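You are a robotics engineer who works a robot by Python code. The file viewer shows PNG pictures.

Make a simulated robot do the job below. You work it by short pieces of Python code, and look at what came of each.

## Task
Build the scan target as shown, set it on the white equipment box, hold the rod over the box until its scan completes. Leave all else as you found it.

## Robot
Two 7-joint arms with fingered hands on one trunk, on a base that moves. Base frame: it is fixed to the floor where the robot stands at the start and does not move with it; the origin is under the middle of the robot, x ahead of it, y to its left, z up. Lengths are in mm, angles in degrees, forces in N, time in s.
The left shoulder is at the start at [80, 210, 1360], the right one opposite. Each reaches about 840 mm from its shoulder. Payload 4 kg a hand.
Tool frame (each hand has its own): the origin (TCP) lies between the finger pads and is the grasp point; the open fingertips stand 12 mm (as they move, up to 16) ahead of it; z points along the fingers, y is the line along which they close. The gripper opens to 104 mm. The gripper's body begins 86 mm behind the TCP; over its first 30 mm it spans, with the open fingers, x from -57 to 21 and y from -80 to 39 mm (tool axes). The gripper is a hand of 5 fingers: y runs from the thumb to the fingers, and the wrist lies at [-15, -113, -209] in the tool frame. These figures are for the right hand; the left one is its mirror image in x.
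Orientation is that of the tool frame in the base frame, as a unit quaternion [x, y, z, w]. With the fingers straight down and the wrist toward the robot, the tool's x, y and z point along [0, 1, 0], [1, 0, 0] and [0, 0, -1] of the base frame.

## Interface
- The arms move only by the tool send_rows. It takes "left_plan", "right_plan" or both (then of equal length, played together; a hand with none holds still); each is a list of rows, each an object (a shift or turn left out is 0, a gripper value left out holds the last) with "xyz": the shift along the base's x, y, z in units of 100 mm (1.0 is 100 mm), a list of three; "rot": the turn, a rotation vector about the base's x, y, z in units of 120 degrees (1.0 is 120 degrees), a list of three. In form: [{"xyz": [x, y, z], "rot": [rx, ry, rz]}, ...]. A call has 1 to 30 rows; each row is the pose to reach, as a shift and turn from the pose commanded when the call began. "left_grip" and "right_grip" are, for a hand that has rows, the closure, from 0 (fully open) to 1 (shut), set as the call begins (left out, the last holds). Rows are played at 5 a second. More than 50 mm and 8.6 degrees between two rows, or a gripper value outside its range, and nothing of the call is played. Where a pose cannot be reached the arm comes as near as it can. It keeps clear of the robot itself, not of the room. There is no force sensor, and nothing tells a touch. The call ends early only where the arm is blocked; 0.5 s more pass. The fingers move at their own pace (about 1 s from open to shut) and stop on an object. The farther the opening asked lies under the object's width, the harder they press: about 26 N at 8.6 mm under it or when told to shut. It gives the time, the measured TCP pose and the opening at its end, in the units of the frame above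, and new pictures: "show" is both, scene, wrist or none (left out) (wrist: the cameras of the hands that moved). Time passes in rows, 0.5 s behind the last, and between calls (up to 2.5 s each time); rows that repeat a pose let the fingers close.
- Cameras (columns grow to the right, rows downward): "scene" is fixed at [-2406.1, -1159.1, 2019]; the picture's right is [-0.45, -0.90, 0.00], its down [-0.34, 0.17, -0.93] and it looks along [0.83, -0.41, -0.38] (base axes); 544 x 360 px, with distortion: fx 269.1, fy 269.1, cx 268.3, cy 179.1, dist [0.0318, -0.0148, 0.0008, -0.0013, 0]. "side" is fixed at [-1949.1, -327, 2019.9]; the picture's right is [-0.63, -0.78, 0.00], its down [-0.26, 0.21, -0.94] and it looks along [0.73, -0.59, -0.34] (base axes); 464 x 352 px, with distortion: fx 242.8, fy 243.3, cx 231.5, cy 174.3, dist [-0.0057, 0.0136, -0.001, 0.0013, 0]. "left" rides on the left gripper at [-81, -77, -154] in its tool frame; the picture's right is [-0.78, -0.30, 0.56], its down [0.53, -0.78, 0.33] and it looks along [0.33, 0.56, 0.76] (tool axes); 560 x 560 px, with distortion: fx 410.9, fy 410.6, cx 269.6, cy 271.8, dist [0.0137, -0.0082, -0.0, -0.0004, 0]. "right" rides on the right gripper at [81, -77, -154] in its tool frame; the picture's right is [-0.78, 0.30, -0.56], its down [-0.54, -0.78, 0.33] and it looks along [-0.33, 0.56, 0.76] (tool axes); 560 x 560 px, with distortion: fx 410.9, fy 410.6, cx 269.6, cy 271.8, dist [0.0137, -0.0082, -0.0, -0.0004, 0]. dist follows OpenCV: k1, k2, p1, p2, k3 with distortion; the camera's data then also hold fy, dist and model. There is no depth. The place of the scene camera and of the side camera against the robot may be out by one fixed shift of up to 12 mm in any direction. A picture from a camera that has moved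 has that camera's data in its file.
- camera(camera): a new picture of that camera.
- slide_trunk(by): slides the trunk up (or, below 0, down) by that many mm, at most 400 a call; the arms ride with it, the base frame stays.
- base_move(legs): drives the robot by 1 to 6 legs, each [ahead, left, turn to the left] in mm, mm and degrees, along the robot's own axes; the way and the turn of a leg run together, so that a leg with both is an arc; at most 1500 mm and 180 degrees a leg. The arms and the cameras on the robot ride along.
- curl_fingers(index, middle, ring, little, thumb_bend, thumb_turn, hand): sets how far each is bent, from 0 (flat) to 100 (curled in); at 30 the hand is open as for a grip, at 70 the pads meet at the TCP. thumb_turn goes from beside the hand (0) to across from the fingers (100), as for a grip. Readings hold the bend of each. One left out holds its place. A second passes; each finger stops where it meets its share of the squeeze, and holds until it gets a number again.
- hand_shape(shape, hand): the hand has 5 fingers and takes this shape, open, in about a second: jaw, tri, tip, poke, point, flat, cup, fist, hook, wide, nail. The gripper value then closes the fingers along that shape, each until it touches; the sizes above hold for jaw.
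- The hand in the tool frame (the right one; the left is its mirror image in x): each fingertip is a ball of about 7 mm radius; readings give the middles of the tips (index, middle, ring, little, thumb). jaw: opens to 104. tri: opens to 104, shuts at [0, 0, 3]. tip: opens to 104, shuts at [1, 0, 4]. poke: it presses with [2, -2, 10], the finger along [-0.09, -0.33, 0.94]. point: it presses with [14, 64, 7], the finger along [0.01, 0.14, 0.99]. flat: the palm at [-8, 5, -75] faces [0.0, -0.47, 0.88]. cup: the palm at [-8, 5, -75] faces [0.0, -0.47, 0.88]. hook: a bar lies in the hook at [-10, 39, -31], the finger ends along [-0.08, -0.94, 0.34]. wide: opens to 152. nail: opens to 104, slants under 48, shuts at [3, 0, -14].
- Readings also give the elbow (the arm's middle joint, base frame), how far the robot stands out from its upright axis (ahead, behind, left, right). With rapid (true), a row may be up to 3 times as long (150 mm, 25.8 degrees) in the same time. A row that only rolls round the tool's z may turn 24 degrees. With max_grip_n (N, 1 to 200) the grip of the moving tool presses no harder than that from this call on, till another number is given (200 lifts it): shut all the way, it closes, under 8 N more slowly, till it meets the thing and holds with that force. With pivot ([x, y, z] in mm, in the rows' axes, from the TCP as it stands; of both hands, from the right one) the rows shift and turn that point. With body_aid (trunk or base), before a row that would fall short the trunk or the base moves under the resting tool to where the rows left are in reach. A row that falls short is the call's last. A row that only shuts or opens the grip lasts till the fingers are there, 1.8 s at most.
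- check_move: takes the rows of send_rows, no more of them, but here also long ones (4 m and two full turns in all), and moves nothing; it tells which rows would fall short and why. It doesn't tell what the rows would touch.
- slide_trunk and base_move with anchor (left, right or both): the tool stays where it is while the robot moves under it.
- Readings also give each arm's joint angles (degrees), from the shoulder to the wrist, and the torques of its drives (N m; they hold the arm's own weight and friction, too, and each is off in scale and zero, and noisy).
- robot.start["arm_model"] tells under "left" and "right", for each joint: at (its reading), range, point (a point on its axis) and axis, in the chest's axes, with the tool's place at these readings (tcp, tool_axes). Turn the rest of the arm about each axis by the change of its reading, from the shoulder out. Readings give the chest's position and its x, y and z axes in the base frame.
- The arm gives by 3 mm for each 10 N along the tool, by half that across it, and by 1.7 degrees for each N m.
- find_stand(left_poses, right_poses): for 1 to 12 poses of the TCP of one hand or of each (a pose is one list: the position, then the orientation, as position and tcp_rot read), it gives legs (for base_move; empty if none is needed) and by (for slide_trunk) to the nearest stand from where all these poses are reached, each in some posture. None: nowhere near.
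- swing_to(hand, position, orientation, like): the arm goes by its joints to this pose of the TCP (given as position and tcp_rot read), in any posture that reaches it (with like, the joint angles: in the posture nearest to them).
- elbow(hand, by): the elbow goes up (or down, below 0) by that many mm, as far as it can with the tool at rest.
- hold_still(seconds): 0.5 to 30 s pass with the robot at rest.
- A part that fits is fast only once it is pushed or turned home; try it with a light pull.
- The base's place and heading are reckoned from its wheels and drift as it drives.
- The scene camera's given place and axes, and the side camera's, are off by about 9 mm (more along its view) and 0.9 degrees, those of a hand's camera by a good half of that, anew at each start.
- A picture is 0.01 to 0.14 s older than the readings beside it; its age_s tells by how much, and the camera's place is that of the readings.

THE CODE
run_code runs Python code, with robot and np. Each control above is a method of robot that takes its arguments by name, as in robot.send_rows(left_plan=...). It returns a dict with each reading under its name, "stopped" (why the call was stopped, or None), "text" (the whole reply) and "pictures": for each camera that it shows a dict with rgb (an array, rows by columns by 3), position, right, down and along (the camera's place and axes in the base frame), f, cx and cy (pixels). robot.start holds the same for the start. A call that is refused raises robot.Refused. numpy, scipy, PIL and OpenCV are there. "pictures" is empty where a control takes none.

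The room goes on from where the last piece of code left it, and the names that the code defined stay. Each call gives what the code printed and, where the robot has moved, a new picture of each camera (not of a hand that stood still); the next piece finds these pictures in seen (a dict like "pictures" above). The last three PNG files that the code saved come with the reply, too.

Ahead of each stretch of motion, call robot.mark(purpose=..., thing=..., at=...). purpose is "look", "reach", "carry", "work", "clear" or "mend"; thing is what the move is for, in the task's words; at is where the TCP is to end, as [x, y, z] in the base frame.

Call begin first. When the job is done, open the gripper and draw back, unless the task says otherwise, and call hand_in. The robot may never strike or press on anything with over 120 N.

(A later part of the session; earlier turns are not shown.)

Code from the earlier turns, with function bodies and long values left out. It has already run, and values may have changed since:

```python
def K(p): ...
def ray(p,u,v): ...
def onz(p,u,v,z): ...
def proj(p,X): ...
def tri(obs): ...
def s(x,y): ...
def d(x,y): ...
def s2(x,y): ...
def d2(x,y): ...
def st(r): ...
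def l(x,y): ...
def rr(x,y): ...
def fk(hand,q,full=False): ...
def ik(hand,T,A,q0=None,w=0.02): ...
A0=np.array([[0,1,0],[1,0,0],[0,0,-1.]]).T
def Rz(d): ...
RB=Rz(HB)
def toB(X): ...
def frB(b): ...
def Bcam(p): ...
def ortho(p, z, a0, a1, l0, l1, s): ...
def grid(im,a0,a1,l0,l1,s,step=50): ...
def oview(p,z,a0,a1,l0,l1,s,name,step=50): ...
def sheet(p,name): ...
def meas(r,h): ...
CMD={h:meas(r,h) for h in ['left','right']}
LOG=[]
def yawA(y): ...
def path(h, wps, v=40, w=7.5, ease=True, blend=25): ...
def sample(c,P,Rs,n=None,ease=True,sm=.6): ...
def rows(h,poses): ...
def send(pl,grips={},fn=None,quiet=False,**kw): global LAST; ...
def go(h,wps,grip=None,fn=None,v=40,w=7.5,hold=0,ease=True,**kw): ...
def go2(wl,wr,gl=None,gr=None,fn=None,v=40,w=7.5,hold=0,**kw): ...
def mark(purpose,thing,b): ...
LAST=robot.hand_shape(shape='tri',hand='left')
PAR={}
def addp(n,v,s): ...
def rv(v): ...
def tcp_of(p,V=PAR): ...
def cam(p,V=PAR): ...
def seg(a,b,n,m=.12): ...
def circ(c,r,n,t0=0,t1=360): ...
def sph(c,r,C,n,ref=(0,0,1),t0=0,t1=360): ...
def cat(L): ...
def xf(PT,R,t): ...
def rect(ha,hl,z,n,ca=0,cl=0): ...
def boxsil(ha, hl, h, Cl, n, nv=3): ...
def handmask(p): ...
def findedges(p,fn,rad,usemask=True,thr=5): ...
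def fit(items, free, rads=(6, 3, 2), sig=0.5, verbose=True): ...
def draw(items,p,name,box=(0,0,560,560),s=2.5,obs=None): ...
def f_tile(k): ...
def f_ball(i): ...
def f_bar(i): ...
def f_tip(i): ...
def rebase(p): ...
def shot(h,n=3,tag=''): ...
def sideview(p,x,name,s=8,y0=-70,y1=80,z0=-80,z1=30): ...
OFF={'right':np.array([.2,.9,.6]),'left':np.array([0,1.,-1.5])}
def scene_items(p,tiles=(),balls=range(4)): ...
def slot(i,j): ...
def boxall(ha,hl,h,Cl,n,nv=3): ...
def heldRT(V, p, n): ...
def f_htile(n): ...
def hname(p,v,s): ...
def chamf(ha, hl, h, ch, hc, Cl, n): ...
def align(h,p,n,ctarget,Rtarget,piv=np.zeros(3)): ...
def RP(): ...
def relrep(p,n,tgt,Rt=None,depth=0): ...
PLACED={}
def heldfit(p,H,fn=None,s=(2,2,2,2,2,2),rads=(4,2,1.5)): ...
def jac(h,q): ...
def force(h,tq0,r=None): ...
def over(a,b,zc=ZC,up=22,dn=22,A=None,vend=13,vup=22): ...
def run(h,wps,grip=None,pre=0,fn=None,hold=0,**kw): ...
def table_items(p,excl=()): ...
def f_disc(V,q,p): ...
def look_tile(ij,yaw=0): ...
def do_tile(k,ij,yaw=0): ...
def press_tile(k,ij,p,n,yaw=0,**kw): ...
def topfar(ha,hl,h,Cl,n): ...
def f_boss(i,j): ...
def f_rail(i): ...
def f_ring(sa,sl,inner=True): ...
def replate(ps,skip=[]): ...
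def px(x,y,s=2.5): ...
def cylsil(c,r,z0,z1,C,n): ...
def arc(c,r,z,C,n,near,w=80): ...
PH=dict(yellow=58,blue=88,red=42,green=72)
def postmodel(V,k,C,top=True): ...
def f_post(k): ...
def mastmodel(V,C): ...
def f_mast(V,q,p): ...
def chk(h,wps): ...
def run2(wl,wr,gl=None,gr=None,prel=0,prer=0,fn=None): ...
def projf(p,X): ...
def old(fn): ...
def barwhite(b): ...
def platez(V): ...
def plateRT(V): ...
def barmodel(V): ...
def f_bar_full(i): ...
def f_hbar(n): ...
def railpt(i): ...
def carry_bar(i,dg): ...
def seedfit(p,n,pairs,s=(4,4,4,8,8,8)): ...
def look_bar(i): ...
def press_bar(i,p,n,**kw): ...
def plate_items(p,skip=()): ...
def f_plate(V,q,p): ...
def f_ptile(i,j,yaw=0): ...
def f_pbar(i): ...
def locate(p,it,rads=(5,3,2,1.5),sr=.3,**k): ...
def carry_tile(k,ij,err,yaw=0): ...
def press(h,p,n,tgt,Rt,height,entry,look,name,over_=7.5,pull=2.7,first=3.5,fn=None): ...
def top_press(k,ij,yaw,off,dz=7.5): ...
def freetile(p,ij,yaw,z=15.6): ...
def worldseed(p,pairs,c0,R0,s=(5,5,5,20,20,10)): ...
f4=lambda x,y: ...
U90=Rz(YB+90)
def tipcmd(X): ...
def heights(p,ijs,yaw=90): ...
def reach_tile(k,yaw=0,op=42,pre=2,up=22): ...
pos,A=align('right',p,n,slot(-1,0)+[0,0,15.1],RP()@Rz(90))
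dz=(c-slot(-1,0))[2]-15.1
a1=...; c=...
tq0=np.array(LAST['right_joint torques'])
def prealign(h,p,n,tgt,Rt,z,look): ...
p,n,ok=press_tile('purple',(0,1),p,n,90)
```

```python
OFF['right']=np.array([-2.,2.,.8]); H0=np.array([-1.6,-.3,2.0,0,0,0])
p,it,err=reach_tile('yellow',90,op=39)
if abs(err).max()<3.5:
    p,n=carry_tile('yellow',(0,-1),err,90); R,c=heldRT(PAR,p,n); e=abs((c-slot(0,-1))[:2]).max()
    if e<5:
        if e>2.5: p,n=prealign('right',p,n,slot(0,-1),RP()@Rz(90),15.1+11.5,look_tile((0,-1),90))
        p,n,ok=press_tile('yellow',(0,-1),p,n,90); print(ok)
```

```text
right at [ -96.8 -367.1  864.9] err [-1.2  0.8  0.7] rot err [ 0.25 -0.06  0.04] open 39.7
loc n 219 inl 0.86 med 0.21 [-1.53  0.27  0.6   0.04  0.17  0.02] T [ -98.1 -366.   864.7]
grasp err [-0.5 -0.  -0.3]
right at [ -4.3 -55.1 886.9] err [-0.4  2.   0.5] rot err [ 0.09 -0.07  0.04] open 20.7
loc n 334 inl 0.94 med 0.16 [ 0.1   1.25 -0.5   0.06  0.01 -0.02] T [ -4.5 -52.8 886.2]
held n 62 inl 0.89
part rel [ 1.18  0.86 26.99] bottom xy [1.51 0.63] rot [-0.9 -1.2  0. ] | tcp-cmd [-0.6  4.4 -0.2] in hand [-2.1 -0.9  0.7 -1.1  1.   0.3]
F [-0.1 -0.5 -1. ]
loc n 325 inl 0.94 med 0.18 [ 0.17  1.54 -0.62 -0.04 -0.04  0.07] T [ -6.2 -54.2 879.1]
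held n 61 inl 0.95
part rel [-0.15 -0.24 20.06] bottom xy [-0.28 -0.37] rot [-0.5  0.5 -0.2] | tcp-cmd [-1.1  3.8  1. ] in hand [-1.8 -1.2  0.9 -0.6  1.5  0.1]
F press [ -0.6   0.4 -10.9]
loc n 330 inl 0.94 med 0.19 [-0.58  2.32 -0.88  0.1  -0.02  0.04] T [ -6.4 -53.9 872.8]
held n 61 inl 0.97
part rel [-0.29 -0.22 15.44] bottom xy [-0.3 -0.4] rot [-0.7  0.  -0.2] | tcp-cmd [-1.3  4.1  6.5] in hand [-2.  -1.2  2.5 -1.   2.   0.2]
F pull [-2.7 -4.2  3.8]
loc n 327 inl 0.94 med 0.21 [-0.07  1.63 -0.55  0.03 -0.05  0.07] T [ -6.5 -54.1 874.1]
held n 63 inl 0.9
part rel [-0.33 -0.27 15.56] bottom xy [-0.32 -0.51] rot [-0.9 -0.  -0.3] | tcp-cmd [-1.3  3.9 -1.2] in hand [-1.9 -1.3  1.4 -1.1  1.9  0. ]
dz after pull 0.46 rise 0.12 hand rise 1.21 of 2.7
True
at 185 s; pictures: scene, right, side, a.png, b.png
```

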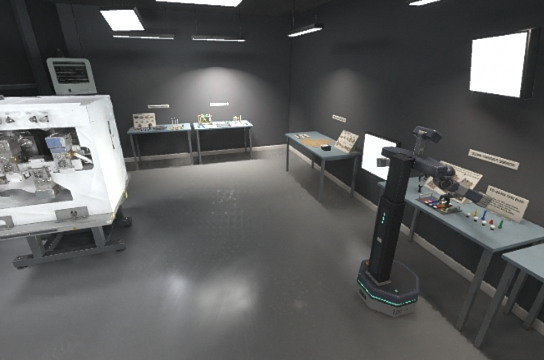

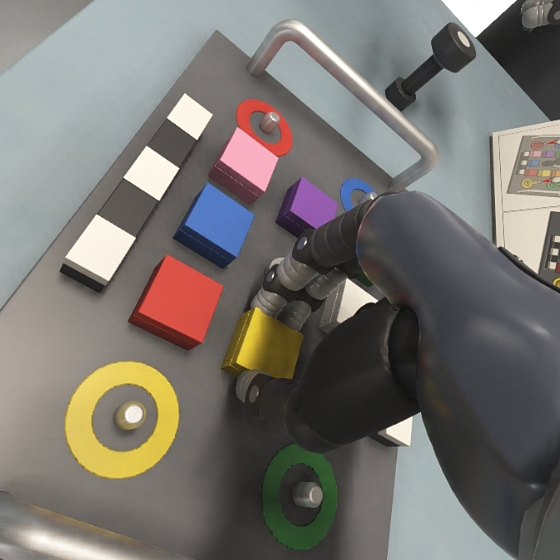

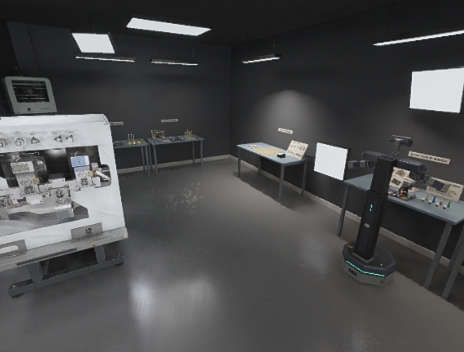

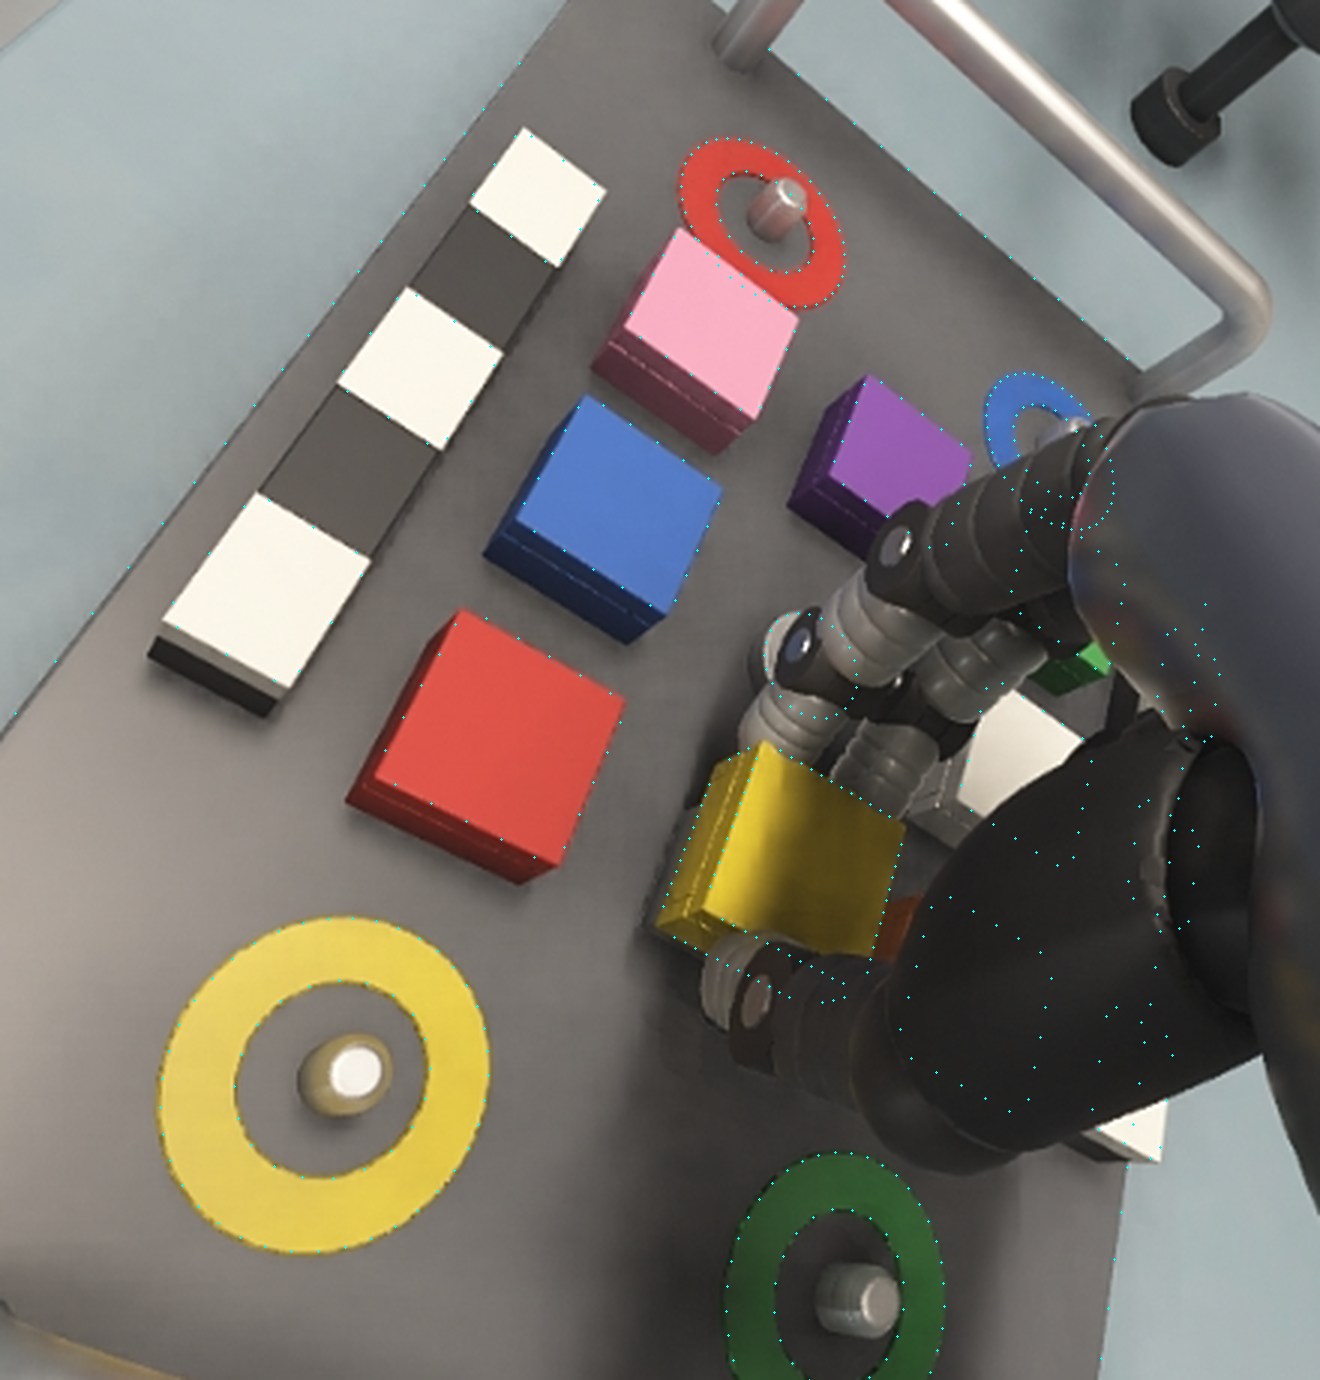

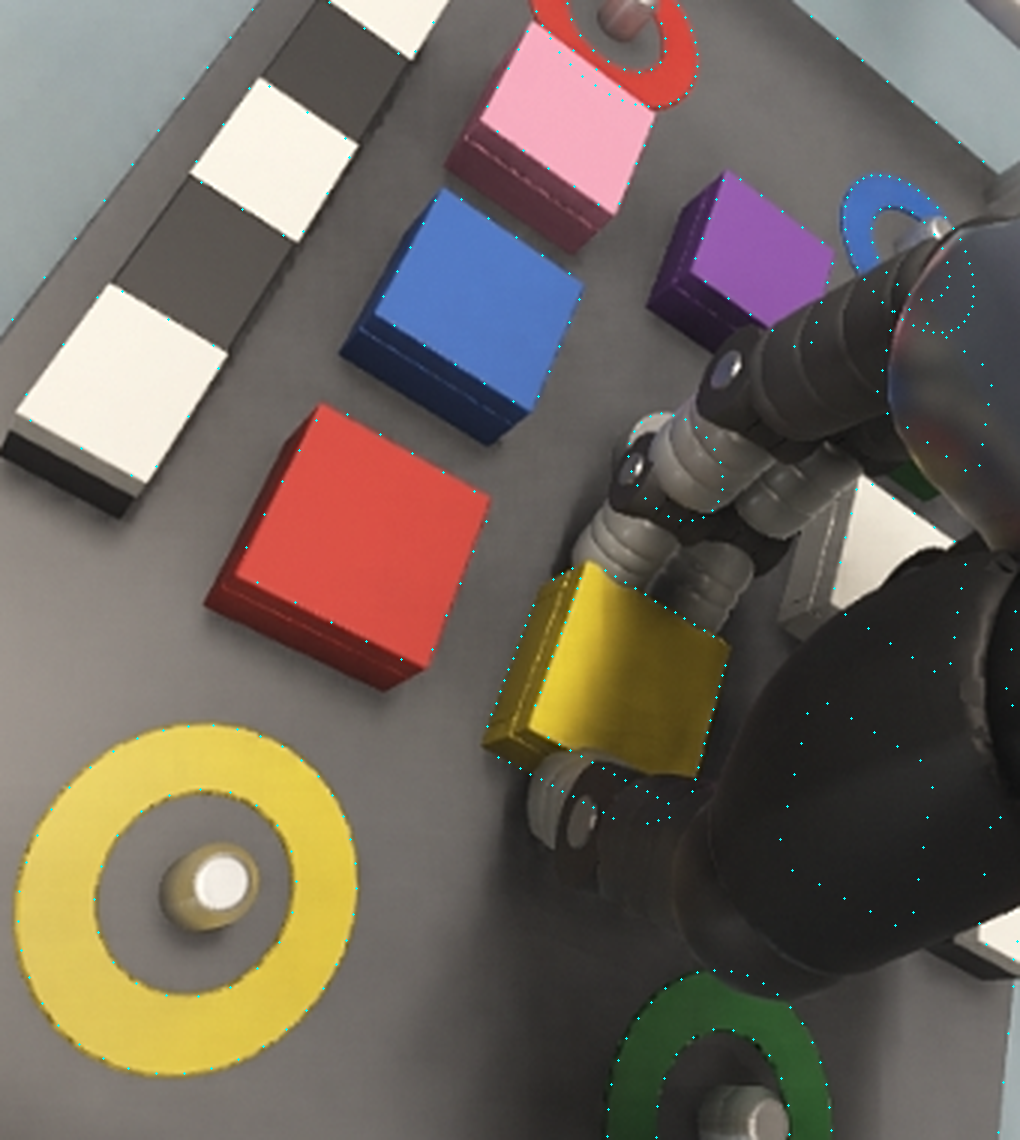

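```python
PLACED[(0,-1)]='yellow'
C0=plateRT(PAR)[1]
for seq in [[0,30,60,90,120],[0,-30,-60,-90,-120,-150,-175]]:
    poses=[(CMD['left'][0]+[0,0,30],A0),(C0+[0,0,150],A0)]+[(C0+[0,0,76],yawA(y)) for y in seq]
    print(robot.check_move(left_plan=rows('left',poses))['text'])
def toChest(b,A,r=None):
    r=r or LAST; Rc=np.array(r['chest axes']).T; return Rc.T@(frB(b)-np.array(r['chest position'])),Rc.T@RB@A
q=LAST['left_joint angles']
for y in [0,30,60,90,120]:
    q,e,mg=ik('left',*toChest(C0+[0,0,76],yawA(y)),q); print(y,q.round(),round(e,1),round(mg))
q=LAST['left_joint angles']
for y in [0,-30,-60,-90,-120,-150,-180]:
    q,e,mg=ik('left',*toChest(C0+[0,0,76],yawA(y)),q); print(y,q.round(),round(e,1),round(mg))
addp('stud',[3.3,17,4],[1,3,1])
def f_stud(V,q,p):
    R,c=plateRT(V); d=V['stud']; return xf(circ((0,0,d[1]),d[0],12),R,c)
ids=[q_ for q_ in LOG if q_['id'] in (8,15,31) or q_['tag'] in ('hover white','hover purple')]
for q_ in ids: locate(q_,[(q_,f_ring(a,b)) for a in (-1,1) for b in (-1,1)]+[(q_,f_disc),(q_,f_plate)])
fit([(q_,f_stud) for q_ in ids],['stud'],rads=(4,2,1.5))
q_=ids[-2]; draw([(q_,f_stud),(q_,f_disc)],q_,'a.png',(130,275,200,345),14)
q_=ids[2]; draw([(q_,f_stud),(q_,f_disc)],q_,'b.png',(270,440,350,520),12)
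addp('hd',[141,41,6,70],[4,4,1,5])
def hcyl(P0,P1,r,C,n):
    P0=np.array(P0,float);P1=np.array(P1,float);d=(P1-P0)/np.linalg.norm(P1-P0); v=C-P0; v=v-d*(v@d); D=np.linalg.norm(v); v/=D; w=np.cross(d,v)
    return cat([seg(P0+r*(v*r/D+s_*w*np.sqrt(1-r*r/D/D)),P1+r*(v*r/D+s_*w*np.sqrt(1-r*r/D/D)),n) for s_ in (-1,1)])
def f_handle(sl):
    def f(V,q,p):
        R,c=plateRT(V); d=V['hd']; C=R.T@(q['position']-c)
        return xf(cat([hcyl((-60,sl*d[0],d[1]),(60,sl*d[0],d[1]),d[2],C,12)]+[hcyl((sa*d[3],sl*d[0],5),(sa*d[3],sl*d[0],30),d[2],C,4) for sa in (-1,1)]),R,c)
    return f
hs=[ids[-2],ids[-1],LOG[43],LOG[27],LOG[5]]; locate(LOG[5],[(LOG[5],f_ring(a,-1)) for a in (-1,1)])
ith=[(q_,f_handle(s_)) for q_ in hs for s_ in (-1,1)]
fit(ith,['hd'],rads=(9,6,3,2)); draw(ith,ids[-2],'c.png',(100,0,420,260),3.5)
```

```text
every row is in reach
left fingertips at the last pose, as now bent (base frame): [[-1160.0, -3477.0, 931.0], [-1165.0, -3461.0, 931.0], [-1197.0, -3455.0, 990.0], [-1202.0, -3445.0, 997.0], [-1203.0, -3484.0, 932.0]]
every row is in reach
left fingertips at the last pose, as now bent (base frame): [[-1172.0, -3457.0, 931.0], [-1189.0, -3454.0, 931.0], [-1208.0, -3481.0, 990.0], [-1219.0, -3481.0, 997.0], [-1184.0, -3499.0, 932.0]]
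0 [ 33.  68. -98. 108.  30. -82.  79.] 0.0 33
30 [  17.   82. -106.  101.   46.  -94.  119.] 0.0 21
60 [   5.   90. -111.   87.   69.  -99.  144.] 0.0 16
90 [  -2.   92. -116.   72.   89. -101.  162.] 0.0 10
120 [ -13.  101. -143.   57.  129.  -93.  172.] 0.0 0
0 [ 33.  68. -98. 108.  30. -82.  79.] 0.0 33
-30 [ 45.  56. -89. 108.  39. -68.  32.] 0.0 39
-60 [ 46.  56. -83.  99.  65. -65. -13.] 0.0 48
-90 [ 39.  62. -81.  85.  90. -71. -51.] 0.0 44
-120 [ 29.  70. -83.  69. 105. -84. -83.] 0.0 31
-150 [  17.   76.  -89.   55.  113.  -97. -111.] 0.0 18
-180 [   6.   81.  -98.   47.  113. -106. -137.] 0.0 9
loc n 112 inl 0.99 med 0.18 [-0.68 -0.35  0.7  -0.07  0.01  0.32] T [-49.7 -56.1 883.6]
loc n 59 inl 1.0 med 0.09 [ 0.17 -1.42 -0.26  0.01 -0.05  0.31] T [ 43.7 -59.2 884.3]
loc n 146 inl 1.0 med 0.17 [ 0.16 -0.48  0.15  0.02 -0.03 -0.06] T [ 43.3  37.2 884.6]
loc n 163 inl 0.96 med 0.15 [-0.07  1.38 -0.86  0.04  0.08  0.05] T [ 42.3  -6.  886.3]
loc n 107 inl 0.98 med 0.14 [-0.2   2.45 -0.92  0.12  0.11  0.05] T [ -4.5  45.2 886.6]
n 60 med 0.11 inl 0.95
   stud [ 2.93 18.36  4.  ] +- [0.03 0.09 1.  ]
loc n 109 inl 0.98 med 0.14 [-0.13 -0.1  -0.03 -0.07 -0.24  0.34] T [ -93.2 -235.9  959.6]
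n 156 med 0.15 inl 0.93
   hd [138.99  41.22   5.96  69.95] +- [0.03 0.07 0.02 0.06]
at 185 s; pictures: scene, side, a.png, b.png, c.png
```

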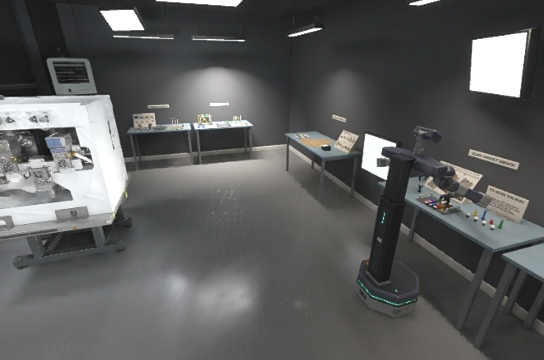

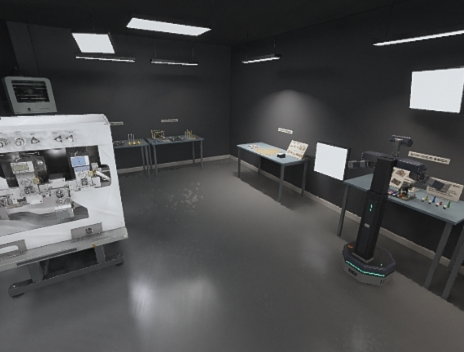

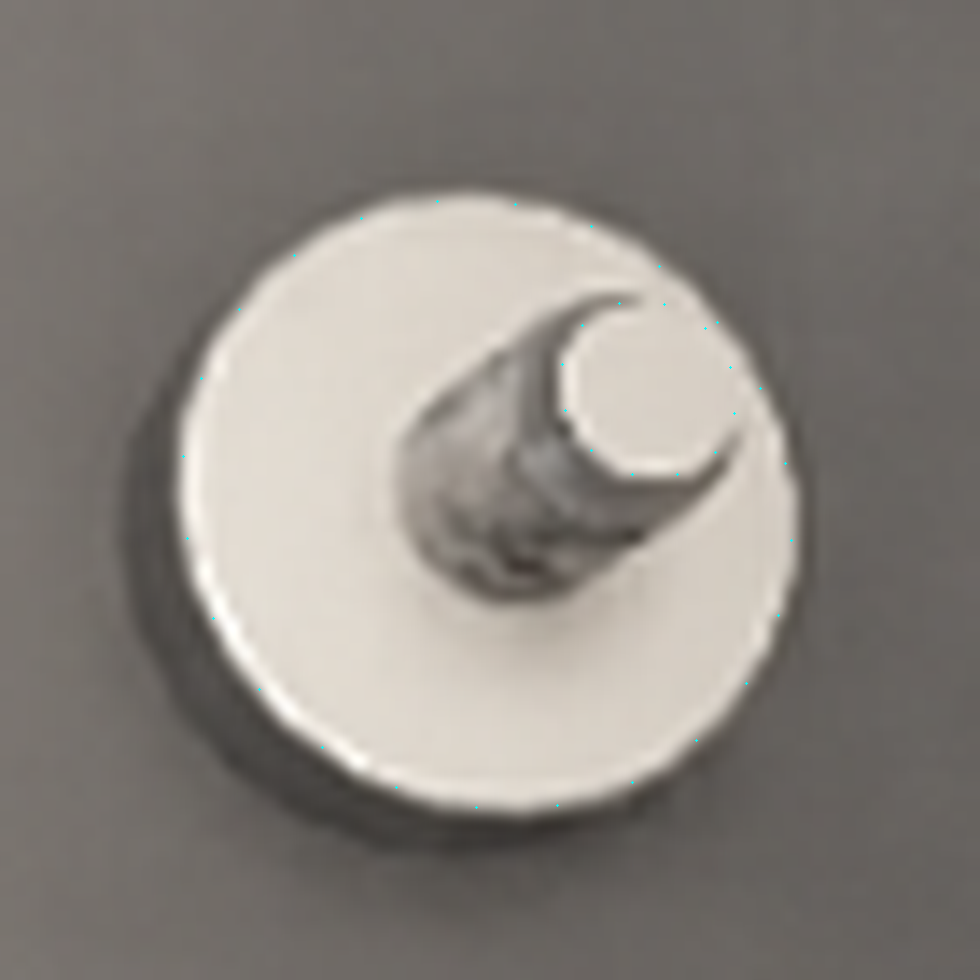

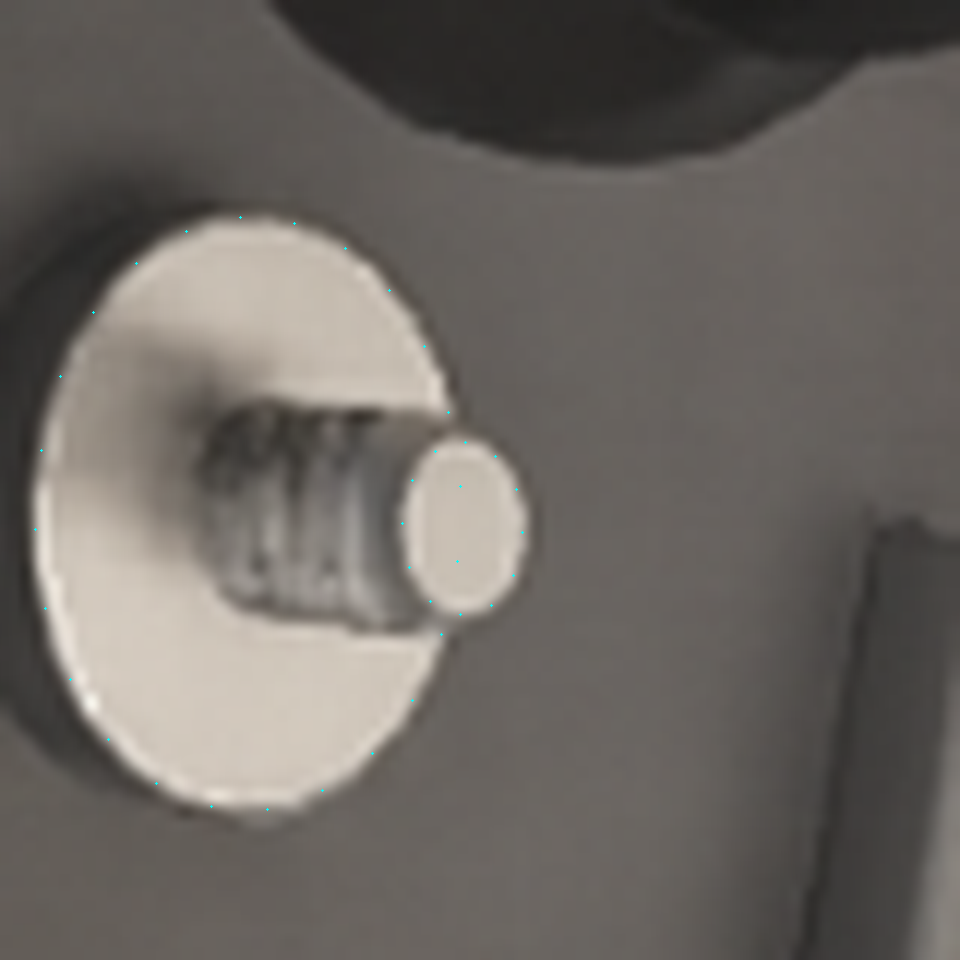

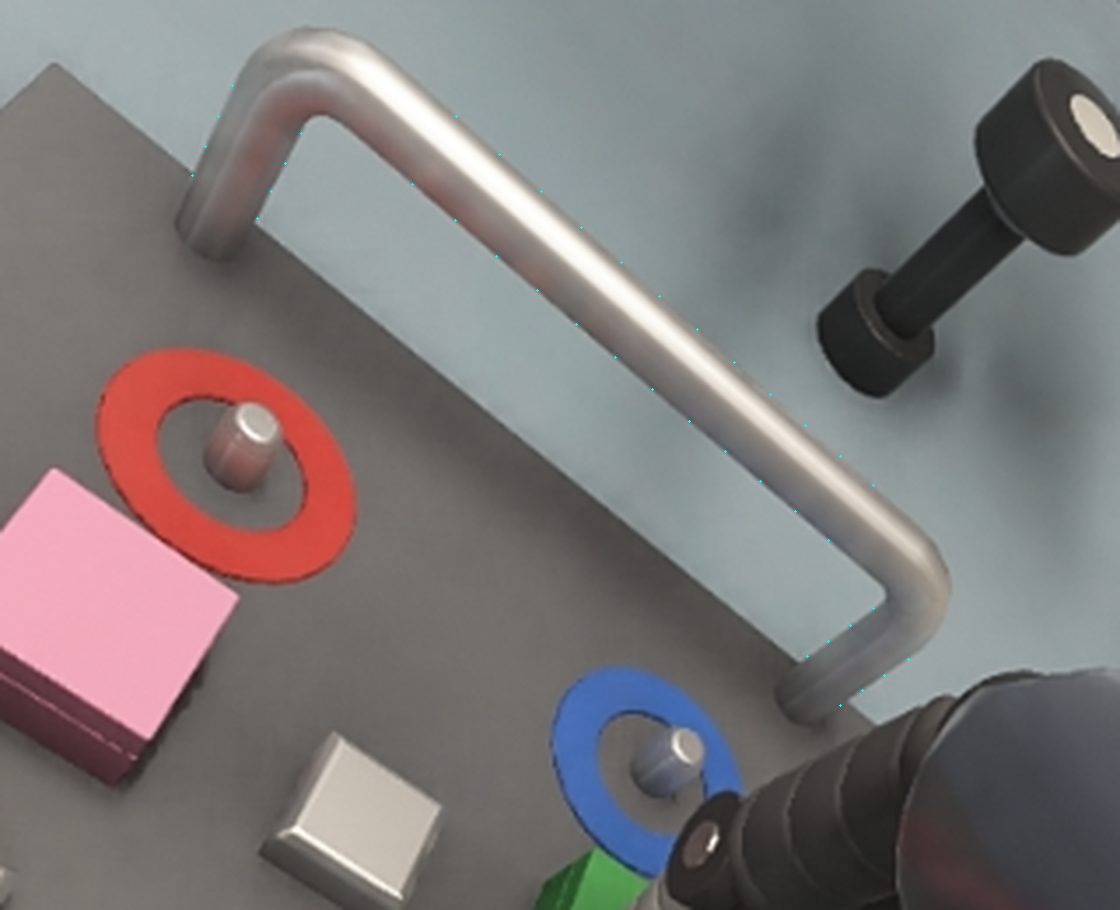

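```python
c=CMD['right'][0]; gr=np.array([*PAR['pp_blue'],968])-np.array([-1.5,.5,1])
OFF['left']=np.array([-.3,1.8,-2.4]); gl=np.array([PAR['mp'][0],PAR['mp'][1],921.5])-OFF['left']
mark('reach','mast',gl); run2.late=None
def run2(wl,wr,gl=None,gr=None,prel=0,prer=0,fn=None):
    pa=[CMD['left']]*prel+sample(*path('left',wl)); pb=[CMD['right']]*prer+sample(*path('right',wr)); n=max(len(pa),len(pb))
    pa=[CMD['left']]*(n-len(pa))+pa if run2.late=='left' else pa+[pa[-1]]*(n-len(pa))
    pb=[CMD['right']]*(n-len(pb))+pb if run2.late=='right' else pb+[pb[-1]]*(n-len(pb))
    g={'left':gl,'right':gr}
    while len(pa)>30:
        send({'left':pa[:30],'right':pb[:30]},g,fn); pa=pa[30:];pb=pb[30:];g={}
    return send({'left':pa,'right':pb},g,fn)
run2.late='left'
r=run2([(gl+[0,0,22],None,20),(gl,None,12)],[(c+[0,0,24],None,22),(c+[8,-25,85],None),(gr+[-15,25,12],yawA(0)),(gr,None)],gl=1-52/104,gr=1-37/104,prer=2)
pl=shot('left',tag='pre mast'); pr=shot('right',tag='over blue post')
it=[(pl,f_mast)]+scene_items(pl,[],[]); locate(pl,it,sr=.15); print(tcp_of(pl)[0]-gl-OFF['left']); draw(it,pl,'a.png')
it=table_items(pr)+[(pr,f_post(k)) for k in PH]; locate(pr,it); print(tcp_of(pr)[0]-pr['cmd']); draw(it,pr,'b.png')
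```

```text
left at [ 57.7 262.1 922.9] err [-1.5  2.6 -1. ] rot err [ 0.11  0.01 -0.01] open 50.4
right at [ 133.1 -303.1  966.9] err [-1.2  1.8 -0.1] rot err [-0.12  0.1  -0.01] open 37.9
loc n 46 inl 1.0 med 0.09 [-0.66  0.06 -0.74 -0.01 -0.11 -0.  ] T [ 59.7 262.2 920.9]
[ 0.77  0.98 -0.57]
loc n 148 inl 0.94 med 0.15 [-0.17 -0.15 -0.13 -0.01 -0.27 -0.02] T [ 132.3 -304.3  968.3]
[-2.03  0.6   1.25]
at 190 s; pictures: scene, right, left, side, a.png, b.png
```

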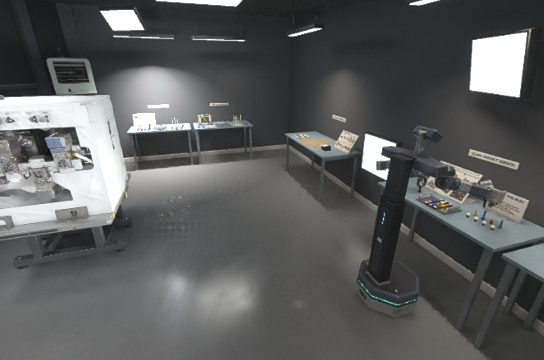

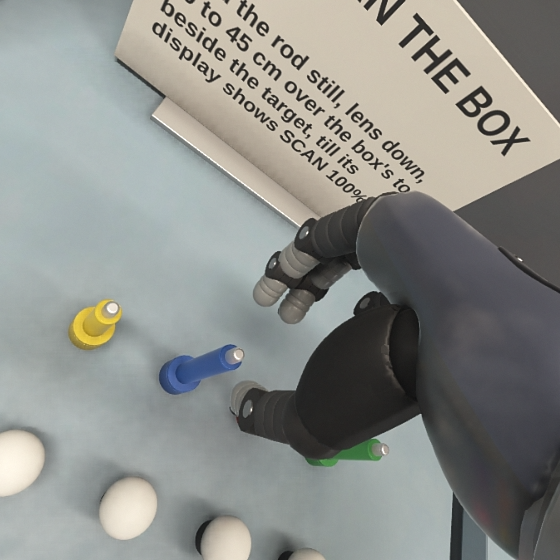

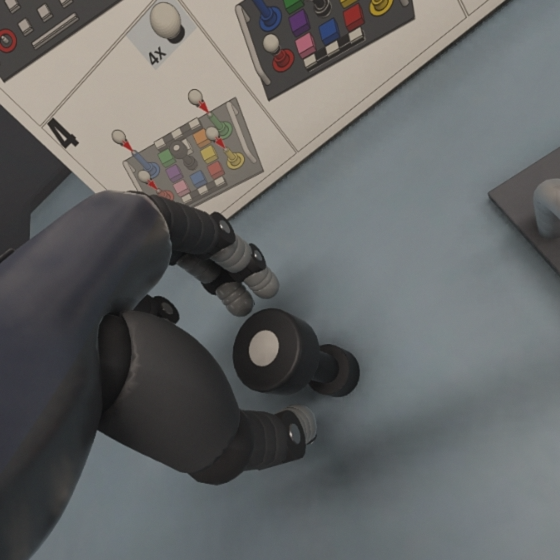

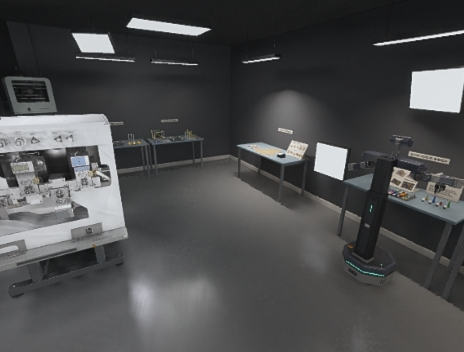

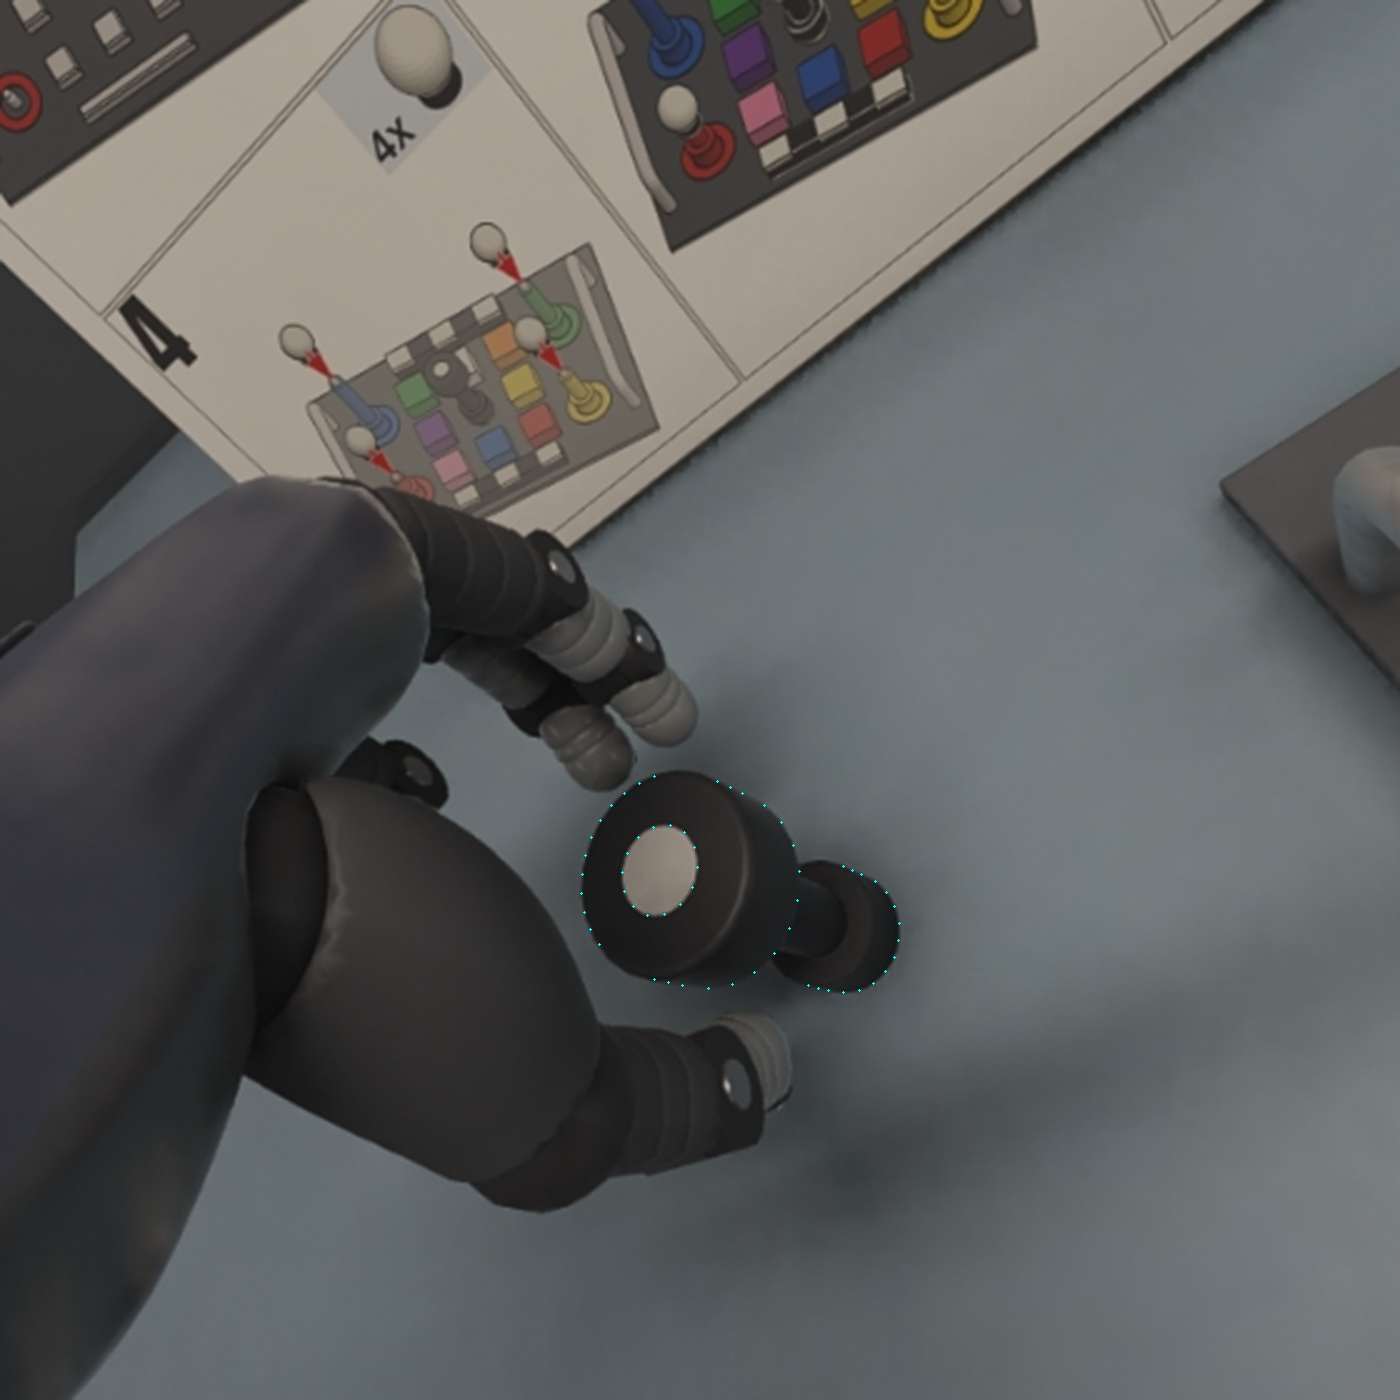

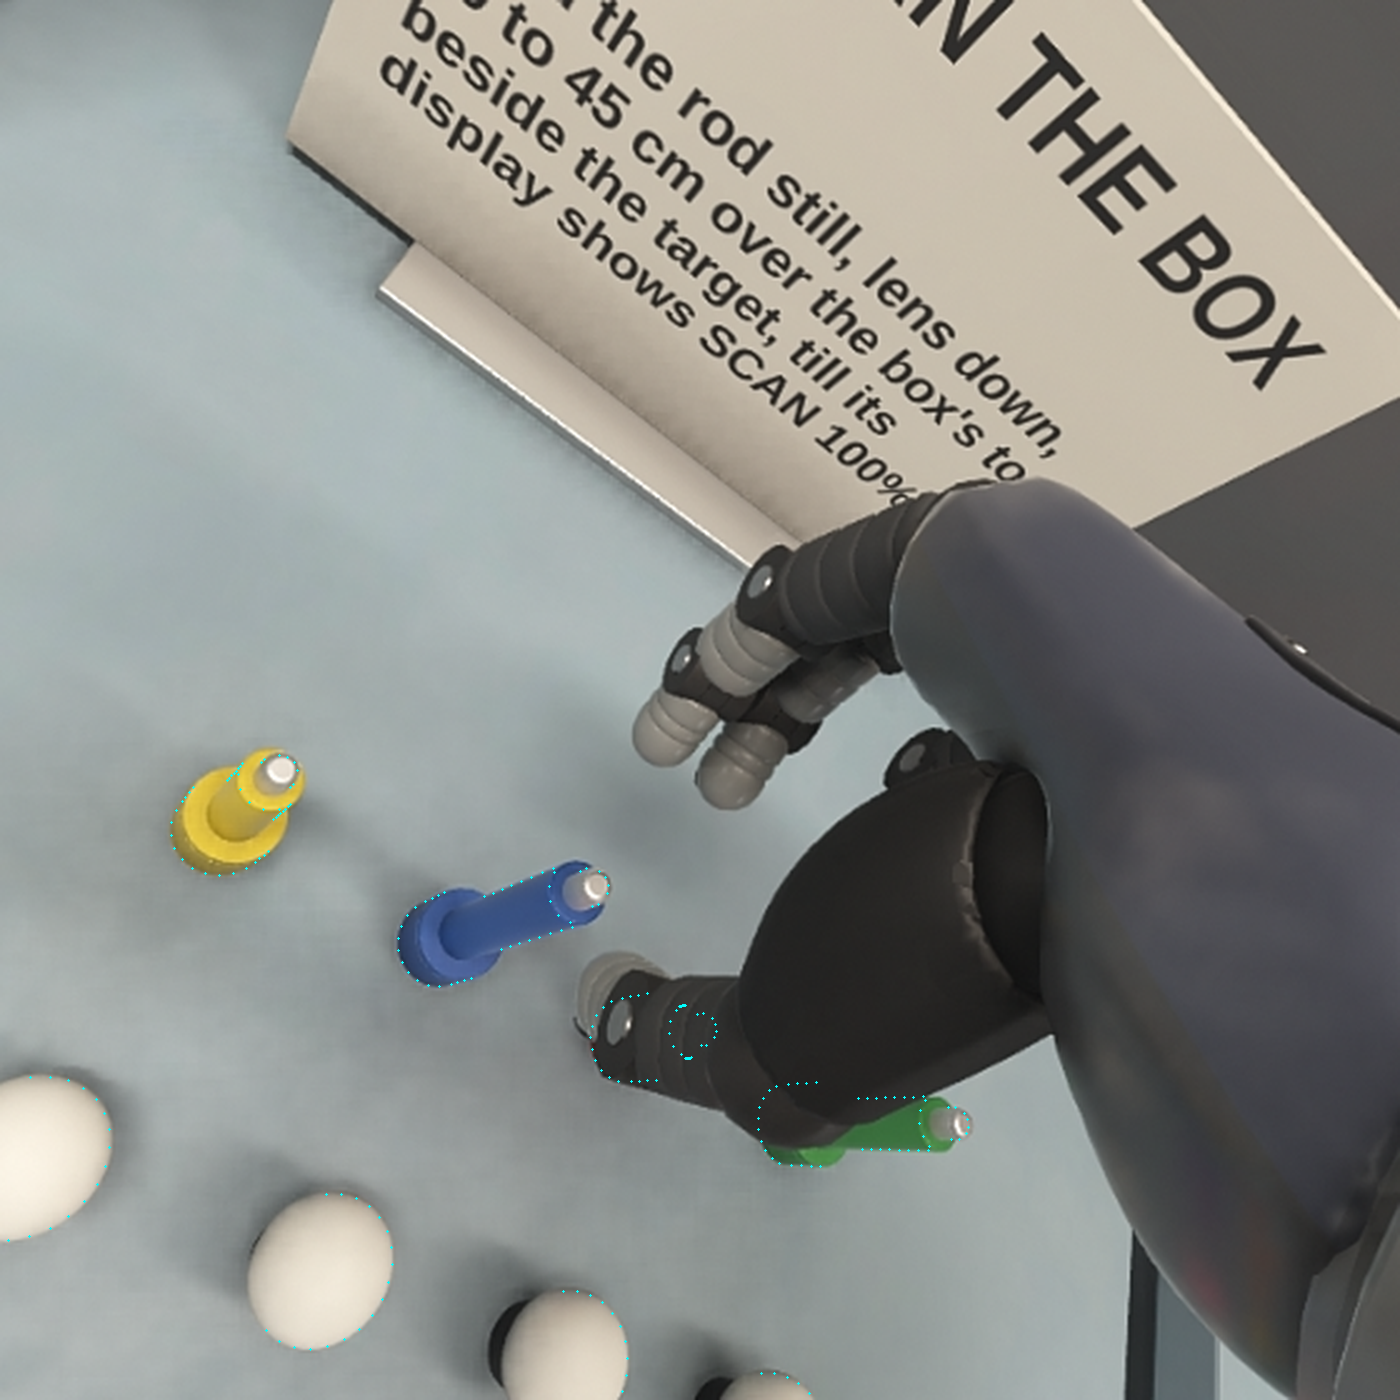

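```python
def f_hmast(n):
    def f(V,q,p):
        R,c=heldRT(V,p,n); return xf(mastmodel(V,R.T@(q['position']-c)),R,c)
    return f
def relround(p,n,tgt,top):
    R,c=heldRT(PAR,p,n); print('bottom rel',(c-tgt).round(2),'top xy',(c+R[:,2]*top-tgt)[:2].round(2),'tilt',np.degrees(R[:2,2]).round(1),'| tcp-cmd',(tcp_of(p)[0]-p['cmd']).round(1),'in hand',PAR[n].round(1))
def heldround(p,H,fn,top,s=(2,2,.6,2,2,.01),rads=(5,3,2,1.5)): return heldfit(p,H,fn,s=s,rads=rads)
g=CMD['left'][0]+[-.6,-.8,.3]
go('left',[(g,None)],grip=1.0,fn=18,hold=4)
p=shot('left',tag='grip mast'); addp('n%d'%p['id'],np.zeros(6),.5)
n,ih=heldround(p,[0,0,-70.3,0,0,0],f_hmast,75); print(PAR[n],LAST['left_fingertips']); HM_=PAR[n].copy()
C0=plateRT(PAR)[1]; U=Rz(60); tg=C0+[0,0,18.4+5]-U@HM_[:3]-np.array([-.5,3,-2])
mark('carry','mast',tg)
run('left',[(g+[0,0,40],None,20),(g+[-8,-35,75],None),(tg+[5,40,45],yawA(60)),(tg+[0,0,20],None),(tg,None,12)])
p=shot('left',tag='hover mast'); it=plate_items(p,['mast']); locate(p,it,rads=(7,4,2,1.5)); n,ih=heldround(p,HM_,f_hmast,75); relround(p,n,C0,75); draw(it+ih,p,'a.png'); print(LAST['left_joint angles'])
```

```text
left at [ 57.8 260.  923.4] err [-0.9  1.4 -0.8] rot err [0.1  0.12 0.1 ] open 30.8
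held n 55 inl 0.93
[ -0.82  -0.41 -70.07  -0.49  -0.37  -0.  ] [[-8.4, 20.9, 3.3], [7.7, 21.9, 4.2], [25.6, -7.1, -57.7], [35.4, -8.4, -63.4], [0.4, -24.2, 3.3]]
left at [ -4.3  -7.6 953.8] err [-0.3  2.3 -1.5] rot err [ 0.07 -0.09 -0.  ] open 28.1
loc n 288 inl 0.95 med 0.15 [-2.    2.    0.67 -0.23 -0.   -0.07] T [ -5.8  -4.8 953. ]
held n 49 inl 0.88
bottom rel [-0.71  1.44 23.19] top xy [-2.13  1.8 ] tilt [-1.1  0.3] | tcp-cmd [-1.8  5.1 -2.3] in hand [ -1.   -1.  -70.   -0.9  -0.4  -0. ]
[8.8, 84.7, -101.9, 89.8, 61.6, -107.5, 141.0]
at 196 s; pictures: scene, left, side, a.png
```

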